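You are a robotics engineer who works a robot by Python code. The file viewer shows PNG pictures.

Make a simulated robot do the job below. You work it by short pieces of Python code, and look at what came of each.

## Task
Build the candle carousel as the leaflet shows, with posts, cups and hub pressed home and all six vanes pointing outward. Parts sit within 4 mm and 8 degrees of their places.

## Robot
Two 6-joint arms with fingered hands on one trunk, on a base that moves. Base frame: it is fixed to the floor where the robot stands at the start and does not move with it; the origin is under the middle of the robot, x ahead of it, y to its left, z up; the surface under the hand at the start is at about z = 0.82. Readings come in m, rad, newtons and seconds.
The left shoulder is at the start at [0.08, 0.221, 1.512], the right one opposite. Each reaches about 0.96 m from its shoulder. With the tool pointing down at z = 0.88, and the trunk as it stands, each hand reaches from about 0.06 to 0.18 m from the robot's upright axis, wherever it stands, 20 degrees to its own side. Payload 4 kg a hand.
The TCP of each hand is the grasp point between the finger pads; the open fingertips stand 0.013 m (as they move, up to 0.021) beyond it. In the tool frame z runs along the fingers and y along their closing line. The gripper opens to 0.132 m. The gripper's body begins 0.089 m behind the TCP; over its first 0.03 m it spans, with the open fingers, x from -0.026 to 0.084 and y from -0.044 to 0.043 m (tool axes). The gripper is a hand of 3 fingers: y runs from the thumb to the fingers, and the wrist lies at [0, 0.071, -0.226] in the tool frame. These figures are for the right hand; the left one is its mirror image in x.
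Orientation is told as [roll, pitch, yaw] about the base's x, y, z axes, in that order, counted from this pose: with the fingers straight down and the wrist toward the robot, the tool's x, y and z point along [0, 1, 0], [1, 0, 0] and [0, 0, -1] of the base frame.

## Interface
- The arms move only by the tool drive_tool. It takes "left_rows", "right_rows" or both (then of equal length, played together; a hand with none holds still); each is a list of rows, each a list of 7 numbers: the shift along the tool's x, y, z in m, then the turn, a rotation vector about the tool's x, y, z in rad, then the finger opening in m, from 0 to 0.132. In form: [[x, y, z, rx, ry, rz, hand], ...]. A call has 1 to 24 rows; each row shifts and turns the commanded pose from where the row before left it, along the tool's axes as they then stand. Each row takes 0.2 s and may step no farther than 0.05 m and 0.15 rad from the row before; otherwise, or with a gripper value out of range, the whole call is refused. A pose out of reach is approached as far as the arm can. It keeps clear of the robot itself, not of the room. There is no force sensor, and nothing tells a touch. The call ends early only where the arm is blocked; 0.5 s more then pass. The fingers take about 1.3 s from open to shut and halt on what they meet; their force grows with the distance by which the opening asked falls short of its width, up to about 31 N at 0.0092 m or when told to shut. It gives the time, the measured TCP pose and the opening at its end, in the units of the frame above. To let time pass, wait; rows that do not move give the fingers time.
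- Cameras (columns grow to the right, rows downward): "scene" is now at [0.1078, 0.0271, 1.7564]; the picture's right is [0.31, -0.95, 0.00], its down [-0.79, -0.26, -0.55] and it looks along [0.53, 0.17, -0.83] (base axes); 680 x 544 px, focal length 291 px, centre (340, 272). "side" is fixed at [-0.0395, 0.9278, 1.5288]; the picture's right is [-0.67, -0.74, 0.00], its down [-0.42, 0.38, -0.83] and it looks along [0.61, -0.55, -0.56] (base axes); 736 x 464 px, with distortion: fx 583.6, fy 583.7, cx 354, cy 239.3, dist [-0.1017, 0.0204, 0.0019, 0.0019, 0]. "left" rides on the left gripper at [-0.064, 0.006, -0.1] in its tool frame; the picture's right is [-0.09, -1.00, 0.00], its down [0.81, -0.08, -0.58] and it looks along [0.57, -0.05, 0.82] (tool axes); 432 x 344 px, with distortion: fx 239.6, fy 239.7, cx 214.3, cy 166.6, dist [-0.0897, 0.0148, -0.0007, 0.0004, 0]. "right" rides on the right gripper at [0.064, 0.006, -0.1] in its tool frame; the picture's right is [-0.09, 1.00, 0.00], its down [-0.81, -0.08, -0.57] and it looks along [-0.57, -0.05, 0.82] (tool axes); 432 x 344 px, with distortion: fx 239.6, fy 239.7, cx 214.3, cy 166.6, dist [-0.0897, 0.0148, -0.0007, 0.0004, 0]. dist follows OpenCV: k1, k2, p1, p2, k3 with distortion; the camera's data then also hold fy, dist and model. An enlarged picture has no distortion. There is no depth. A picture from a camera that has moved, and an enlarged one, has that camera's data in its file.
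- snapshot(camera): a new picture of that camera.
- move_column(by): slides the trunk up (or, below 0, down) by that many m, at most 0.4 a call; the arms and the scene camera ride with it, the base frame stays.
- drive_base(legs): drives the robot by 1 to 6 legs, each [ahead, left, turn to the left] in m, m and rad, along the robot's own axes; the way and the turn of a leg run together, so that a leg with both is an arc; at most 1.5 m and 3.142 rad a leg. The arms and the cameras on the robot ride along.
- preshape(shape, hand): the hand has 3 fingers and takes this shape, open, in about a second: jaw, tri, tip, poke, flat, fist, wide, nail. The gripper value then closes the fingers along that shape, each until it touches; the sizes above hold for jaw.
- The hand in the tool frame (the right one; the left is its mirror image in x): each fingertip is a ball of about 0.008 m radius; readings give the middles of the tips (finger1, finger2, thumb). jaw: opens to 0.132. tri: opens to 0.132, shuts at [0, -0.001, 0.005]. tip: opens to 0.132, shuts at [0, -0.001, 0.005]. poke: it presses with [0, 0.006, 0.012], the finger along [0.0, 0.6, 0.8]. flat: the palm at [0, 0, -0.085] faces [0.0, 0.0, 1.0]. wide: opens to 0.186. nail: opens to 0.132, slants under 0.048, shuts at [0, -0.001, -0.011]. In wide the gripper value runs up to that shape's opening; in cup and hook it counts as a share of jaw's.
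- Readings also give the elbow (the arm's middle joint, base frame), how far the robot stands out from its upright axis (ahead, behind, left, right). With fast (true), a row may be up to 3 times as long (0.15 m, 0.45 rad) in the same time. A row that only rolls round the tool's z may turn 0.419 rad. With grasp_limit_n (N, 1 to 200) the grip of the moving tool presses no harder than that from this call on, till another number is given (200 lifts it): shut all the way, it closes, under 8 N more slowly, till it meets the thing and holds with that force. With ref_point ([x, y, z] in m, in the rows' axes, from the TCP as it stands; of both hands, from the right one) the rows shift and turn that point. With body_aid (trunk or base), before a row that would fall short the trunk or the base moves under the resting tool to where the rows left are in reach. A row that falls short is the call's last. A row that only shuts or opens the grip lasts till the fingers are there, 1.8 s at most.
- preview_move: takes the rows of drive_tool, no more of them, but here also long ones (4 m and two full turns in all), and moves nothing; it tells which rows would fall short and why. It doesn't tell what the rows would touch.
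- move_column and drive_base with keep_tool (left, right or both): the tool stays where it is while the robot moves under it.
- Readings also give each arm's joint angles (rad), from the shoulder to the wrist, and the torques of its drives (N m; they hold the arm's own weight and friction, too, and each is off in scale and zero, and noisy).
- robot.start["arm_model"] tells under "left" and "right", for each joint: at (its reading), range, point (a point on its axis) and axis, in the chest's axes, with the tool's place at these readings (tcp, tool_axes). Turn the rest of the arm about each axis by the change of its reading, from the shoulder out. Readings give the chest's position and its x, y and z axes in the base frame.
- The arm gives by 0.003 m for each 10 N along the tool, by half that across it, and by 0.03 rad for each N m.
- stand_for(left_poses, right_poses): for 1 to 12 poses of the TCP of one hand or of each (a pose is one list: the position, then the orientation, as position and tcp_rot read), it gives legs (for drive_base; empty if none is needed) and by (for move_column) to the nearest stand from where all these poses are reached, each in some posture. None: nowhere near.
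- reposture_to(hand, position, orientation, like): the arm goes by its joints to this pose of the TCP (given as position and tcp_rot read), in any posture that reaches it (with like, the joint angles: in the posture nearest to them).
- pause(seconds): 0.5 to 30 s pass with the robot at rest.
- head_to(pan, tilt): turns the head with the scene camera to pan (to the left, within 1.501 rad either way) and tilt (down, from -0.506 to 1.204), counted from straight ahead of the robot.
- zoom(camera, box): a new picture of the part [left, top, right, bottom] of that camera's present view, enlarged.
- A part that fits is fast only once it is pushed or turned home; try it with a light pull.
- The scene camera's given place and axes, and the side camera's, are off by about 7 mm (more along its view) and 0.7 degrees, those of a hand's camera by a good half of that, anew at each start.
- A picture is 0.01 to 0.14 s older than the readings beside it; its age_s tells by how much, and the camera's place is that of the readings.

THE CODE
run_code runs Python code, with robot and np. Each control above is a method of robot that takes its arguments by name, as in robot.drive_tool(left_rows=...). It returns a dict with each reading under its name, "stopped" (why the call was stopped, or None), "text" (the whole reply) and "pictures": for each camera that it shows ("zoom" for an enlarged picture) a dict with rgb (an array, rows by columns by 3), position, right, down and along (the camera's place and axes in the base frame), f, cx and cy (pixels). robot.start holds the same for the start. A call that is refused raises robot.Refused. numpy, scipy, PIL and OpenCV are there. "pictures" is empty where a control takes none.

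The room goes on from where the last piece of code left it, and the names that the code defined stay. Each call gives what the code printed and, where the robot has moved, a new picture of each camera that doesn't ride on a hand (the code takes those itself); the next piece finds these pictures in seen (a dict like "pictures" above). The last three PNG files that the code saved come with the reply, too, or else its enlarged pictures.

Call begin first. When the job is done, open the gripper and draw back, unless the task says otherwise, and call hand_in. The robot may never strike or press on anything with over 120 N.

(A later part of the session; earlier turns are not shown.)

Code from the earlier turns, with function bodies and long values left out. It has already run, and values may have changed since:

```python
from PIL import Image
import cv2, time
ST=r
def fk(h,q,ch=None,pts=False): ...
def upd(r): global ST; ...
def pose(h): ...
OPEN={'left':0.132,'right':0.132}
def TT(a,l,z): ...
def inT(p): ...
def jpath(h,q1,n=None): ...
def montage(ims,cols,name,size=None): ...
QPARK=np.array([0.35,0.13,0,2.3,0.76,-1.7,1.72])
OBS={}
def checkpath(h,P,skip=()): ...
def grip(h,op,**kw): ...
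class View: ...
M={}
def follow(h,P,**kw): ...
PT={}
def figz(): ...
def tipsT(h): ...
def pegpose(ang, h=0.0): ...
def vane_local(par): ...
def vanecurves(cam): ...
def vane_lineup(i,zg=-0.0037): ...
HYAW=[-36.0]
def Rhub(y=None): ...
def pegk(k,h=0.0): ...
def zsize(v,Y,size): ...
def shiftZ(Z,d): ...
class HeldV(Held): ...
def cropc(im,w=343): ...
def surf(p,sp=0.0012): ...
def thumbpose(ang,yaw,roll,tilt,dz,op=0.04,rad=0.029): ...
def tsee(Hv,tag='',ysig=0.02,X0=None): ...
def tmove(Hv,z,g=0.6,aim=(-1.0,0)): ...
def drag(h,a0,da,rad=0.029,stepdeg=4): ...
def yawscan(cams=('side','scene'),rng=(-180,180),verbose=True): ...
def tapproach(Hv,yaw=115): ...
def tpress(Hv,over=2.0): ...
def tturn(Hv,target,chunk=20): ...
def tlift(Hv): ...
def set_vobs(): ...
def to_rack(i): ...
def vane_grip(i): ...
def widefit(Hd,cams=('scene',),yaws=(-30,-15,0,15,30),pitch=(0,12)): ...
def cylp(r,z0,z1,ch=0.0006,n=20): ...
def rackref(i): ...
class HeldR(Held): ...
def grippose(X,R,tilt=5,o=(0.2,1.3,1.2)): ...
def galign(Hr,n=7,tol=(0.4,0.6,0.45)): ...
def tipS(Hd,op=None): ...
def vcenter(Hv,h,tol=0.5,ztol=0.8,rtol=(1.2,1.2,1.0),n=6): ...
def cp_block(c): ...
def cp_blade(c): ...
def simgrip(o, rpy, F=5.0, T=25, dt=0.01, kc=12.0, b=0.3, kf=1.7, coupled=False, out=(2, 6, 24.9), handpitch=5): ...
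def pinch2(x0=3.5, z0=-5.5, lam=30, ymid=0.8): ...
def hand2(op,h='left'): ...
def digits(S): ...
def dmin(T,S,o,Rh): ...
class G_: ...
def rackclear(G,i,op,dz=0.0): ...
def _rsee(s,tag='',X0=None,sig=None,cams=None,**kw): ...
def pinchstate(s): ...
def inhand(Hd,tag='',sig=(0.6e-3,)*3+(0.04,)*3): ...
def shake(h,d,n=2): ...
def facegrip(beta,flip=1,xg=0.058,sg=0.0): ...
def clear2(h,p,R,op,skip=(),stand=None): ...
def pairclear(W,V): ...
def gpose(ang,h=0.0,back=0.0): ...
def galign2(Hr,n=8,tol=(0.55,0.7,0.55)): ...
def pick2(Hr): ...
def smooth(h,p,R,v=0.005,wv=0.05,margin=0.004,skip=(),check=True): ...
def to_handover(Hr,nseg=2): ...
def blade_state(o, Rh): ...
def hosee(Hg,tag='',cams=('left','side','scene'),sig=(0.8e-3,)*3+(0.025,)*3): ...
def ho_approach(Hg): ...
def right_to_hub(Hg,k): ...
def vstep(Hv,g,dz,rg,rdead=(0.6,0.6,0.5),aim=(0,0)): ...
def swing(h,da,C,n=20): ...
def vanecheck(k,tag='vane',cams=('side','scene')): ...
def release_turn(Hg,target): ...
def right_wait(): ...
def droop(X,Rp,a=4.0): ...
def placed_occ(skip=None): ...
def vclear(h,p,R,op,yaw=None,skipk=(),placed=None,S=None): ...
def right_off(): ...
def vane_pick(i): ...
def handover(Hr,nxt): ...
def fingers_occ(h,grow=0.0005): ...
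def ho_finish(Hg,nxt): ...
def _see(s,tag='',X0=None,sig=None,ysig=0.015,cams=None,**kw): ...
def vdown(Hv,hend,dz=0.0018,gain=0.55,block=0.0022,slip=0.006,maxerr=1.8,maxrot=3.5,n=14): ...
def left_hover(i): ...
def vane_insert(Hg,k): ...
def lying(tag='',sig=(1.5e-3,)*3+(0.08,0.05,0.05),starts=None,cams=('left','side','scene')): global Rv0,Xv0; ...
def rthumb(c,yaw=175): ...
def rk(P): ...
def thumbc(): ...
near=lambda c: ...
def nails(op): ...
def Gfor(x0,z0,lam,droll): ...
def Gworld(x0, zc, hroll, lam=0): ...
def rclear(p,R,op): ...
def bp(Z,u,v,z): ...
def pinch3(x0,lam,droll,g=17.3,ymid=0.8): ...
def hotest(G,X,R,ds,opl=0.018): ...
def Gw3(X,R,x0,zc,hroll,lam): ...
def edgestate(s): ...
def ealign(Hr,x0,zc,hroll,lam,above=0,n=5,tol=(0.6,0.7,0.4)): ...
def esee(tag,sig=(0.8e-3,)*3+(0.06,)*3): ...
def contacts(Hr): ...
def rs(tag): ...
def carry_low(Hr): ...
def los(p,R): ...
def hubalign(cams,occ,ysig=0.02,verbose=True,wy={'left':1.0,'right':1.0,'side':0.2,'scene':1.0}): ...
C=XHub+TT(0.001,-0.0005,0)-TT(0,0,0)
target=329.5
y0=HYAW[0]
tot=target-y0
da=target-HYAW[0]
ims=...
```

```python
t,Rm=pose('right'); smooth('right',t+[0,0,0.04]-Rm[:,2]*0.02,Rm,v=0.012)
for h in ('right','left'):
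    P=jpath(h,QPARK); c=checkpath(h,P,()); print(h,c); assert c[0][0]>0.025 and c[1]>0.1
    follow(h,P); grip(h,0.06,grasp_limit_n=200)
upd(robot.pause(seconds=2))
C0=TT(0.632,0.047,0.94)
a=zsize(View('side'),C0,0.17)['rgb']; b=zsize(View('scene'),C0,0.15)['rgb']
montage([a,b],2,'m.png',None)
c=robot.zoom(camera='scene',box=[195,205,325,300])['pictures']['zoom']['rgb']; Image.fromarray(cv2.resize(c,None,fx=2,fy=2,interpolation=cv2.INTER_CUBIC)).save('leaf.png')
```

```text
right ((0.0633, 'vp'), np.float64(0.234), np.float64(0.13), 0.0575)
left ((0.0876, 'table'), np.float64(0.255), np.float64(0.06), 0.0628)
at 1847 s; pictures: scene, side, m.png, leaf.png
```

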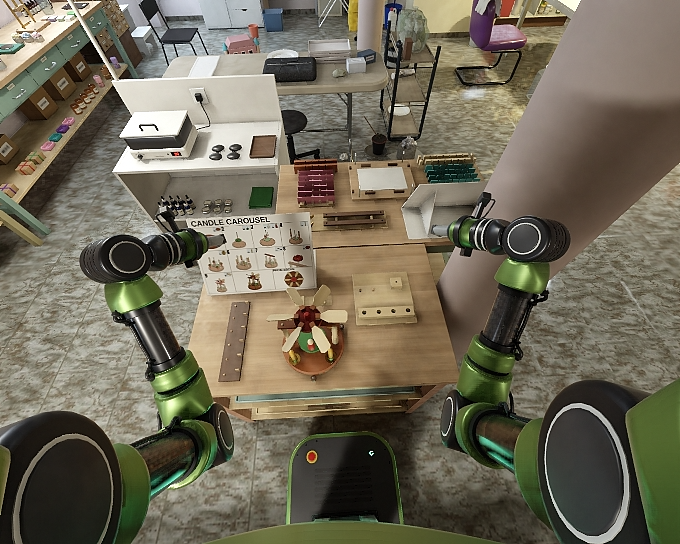

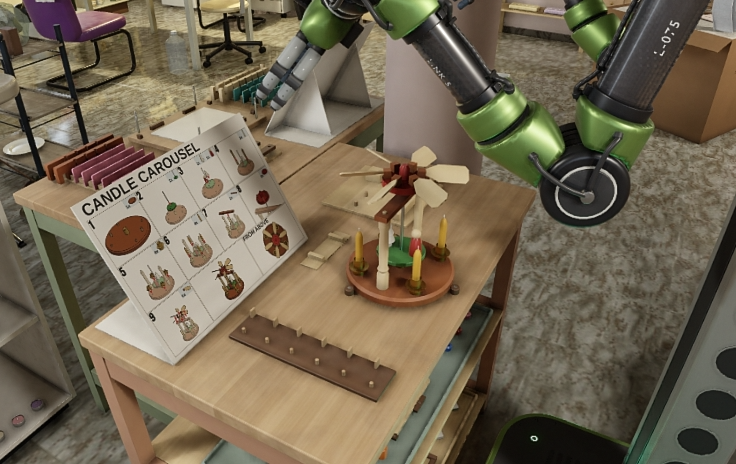

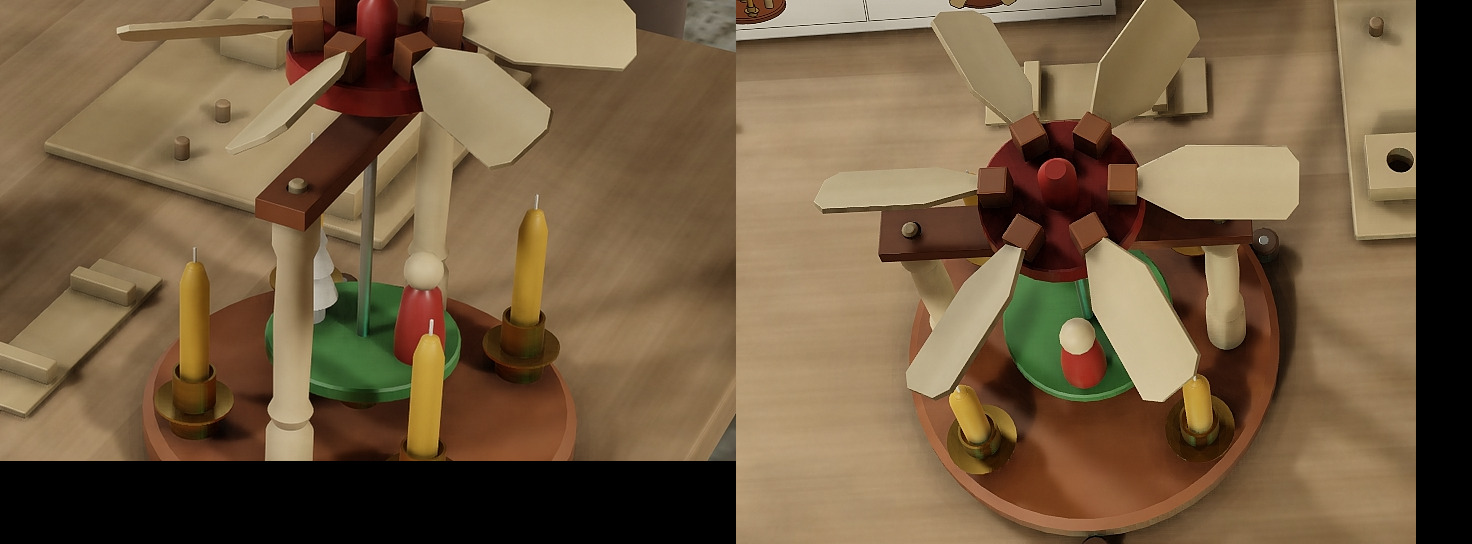

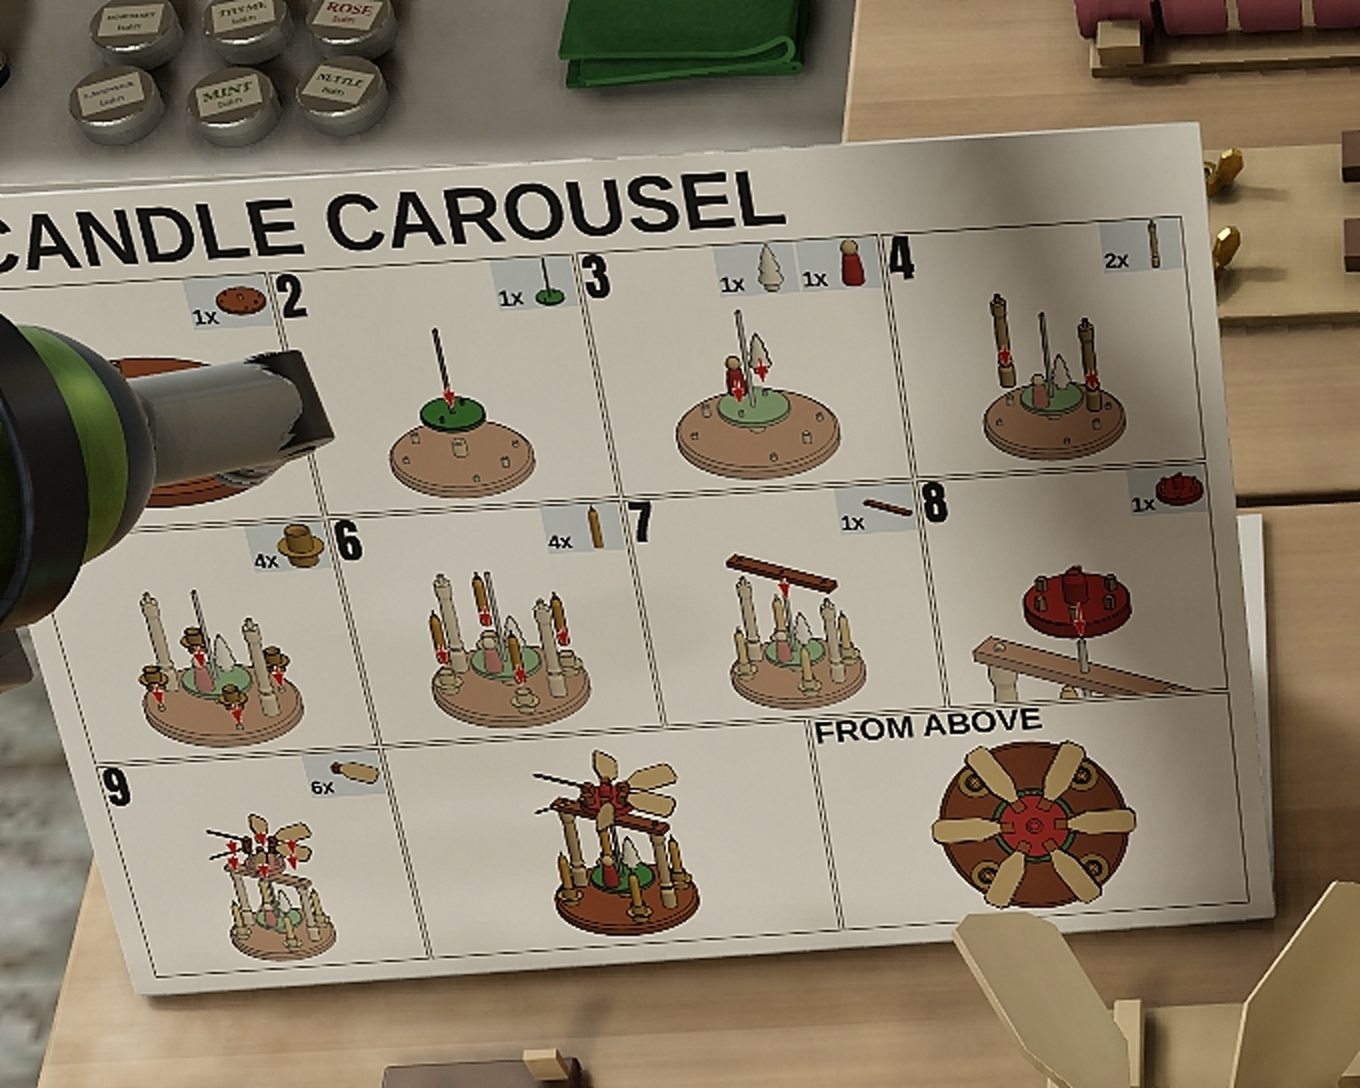

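```python
yawscan(rng=(-10,10)); upd(robot.pause(seconds=5)); yawscan(rng=(-10,10))
v=View('side'); s=View('scene')
ims=[zsize(v,TT(0.632,0.047,0.875),0.125)['rgb'], zsize(v,TT(0.632,0.047,1.01),0.125)['rgb']]
montage([cv2.resize(i,None,fx=1.15,fy=1.15,interpolation=cv2.INTER_CUBIC) for i in ims],2,'m.png')
print(list(M.keys())); print({k:(inT(v_).tolist() if np.shape(v_)==(3,) else None) for k,v_ in PT.items()})
print(OPEN, inT(pose('left')[0]), inT(pose('right')[0]))
```

```text
yawscan t=1846.6 328.00000000000006 score 1.14 2nd 0.47
   yawscan t=1851.6 328.00000000000006 score 1.14 2nd 0.47
['p', 'c', 'b', 'post', 'rotor', 'fig', 'tree', 'cup', 'cand', 'screw', 'r', 'vane', 'tmp', 'hub', 'sptop', 'ptop', 'bar', 'rod', 'ten', 'rackref', 'pg']
{'post1': [0.6316480703228703, -0.02932563587143131, 0.8426999999999999], 'post2': [0.631682579476562, 0.12280651303242572, 0.8426999999999999], 'fig': [0.6022013488615734, 0.04962411058293208, 0.8809131902725765], 'tree': [0.6602717880621851, 0.0452524713970969, 0.8824340868713166], 'cup2': [0.6910999999999999, 0.10609999999999997, 0.8435999999999998], 'cup3': [0.5721999999999999, -0.012599999999999984, 0.8435999999999998], 'cup4': [0.6910999999999999, -0.012699999999999984, 0.8436999999999998], 'c1': [0.6910914784611444, 0.10607970190151073, 0.8559999999999999], 'c2': [0.5722455681641351, 0.1061724588167957, 0.8559999999999999], 'c3': [0.6911462465445413, -0.012687083474256783, 0.8559999999999999], 'c4': [0.5721952919305159, -0.012639564089369008, 0.8559999999999999], 'rotor': [0.6315999999999999, 0.04679999999999997, 0.8819999999999998], 'cup1': [0.5721999999999999, 0.1062, 0.8435999999999998], 'v0': [0.7915999999999997, 0.3365, 0.8448999999999998], 'v1': [0.7416499999999998, 0.33649999999999997, 0.8448999999999998], 'v2': [0.6916999999999999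, 0.3364999999999999, 0.8448999999999998], 'v3': [0.6417499999999998, 0.33649999999999997, 0.8448999999999998], 'v4': [0.5917999999999999, 0.33649999999999997, 0.8448999999999998], 'v5': [0.5418499999999998, 0.33649999999999997, 0.8448999999999998], 'hub': [0.6314999999999998, 0.04669999999999998, 1.0222999999999995], 'bar': [0.801873171014892, 0.04618801883635341, 0.8340365097556446]}
{'left': 0.06, 'right': 0.06} [0.7225 0.2751 1.2617] [ 0.7201 -0.3355  1.263 ]
at 1852 s; pictures: scene, side, m.png
```

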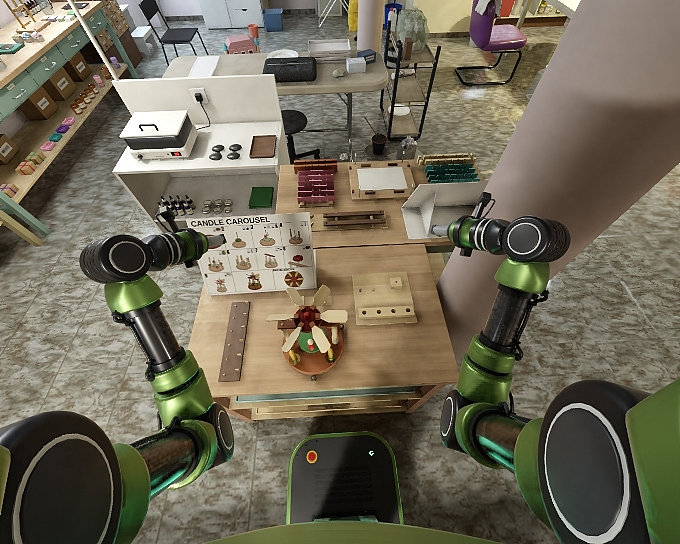

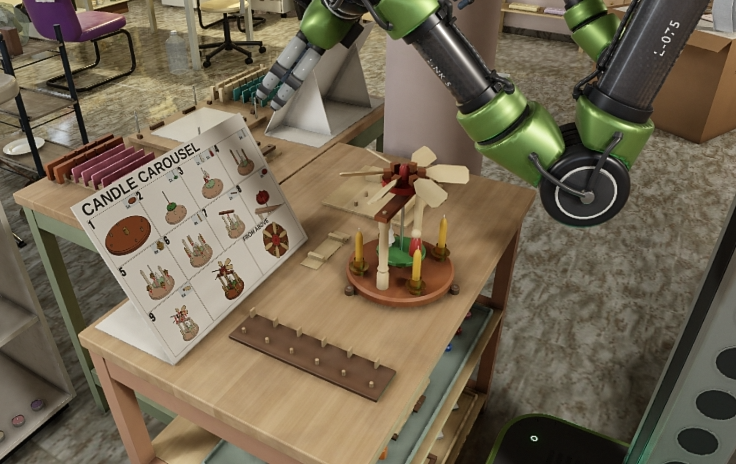

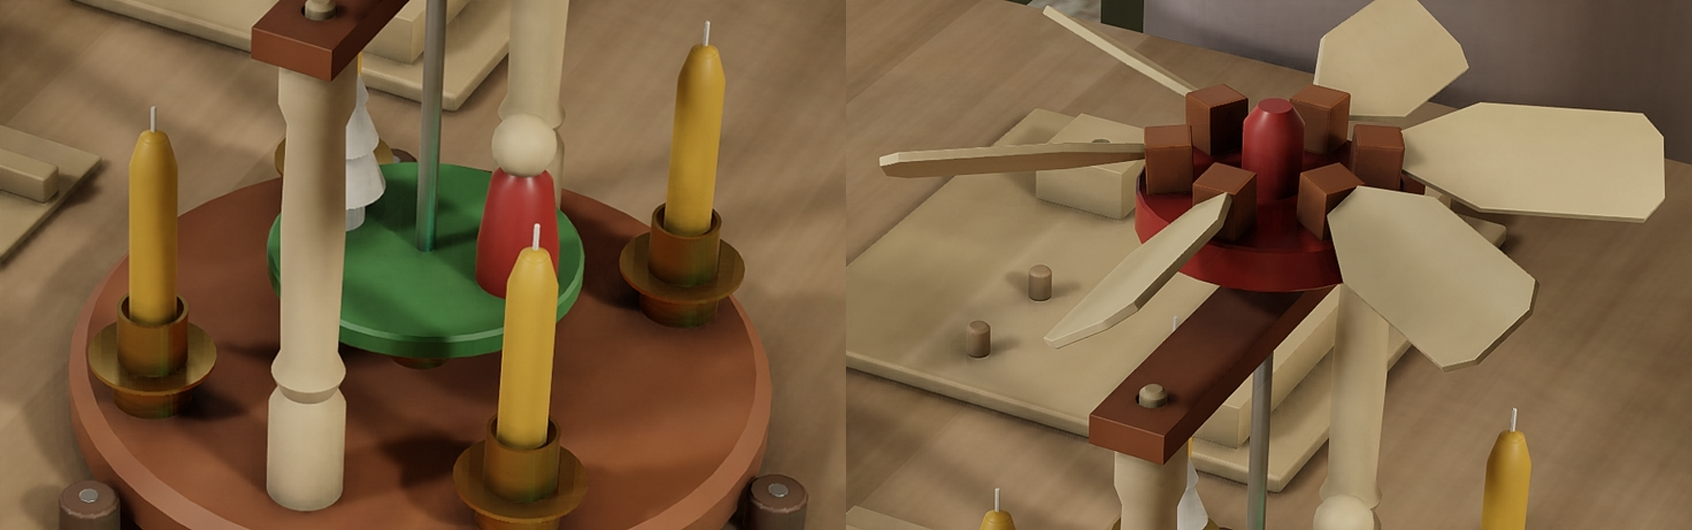

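Request:
hand_in()

```text
Handed in.
```

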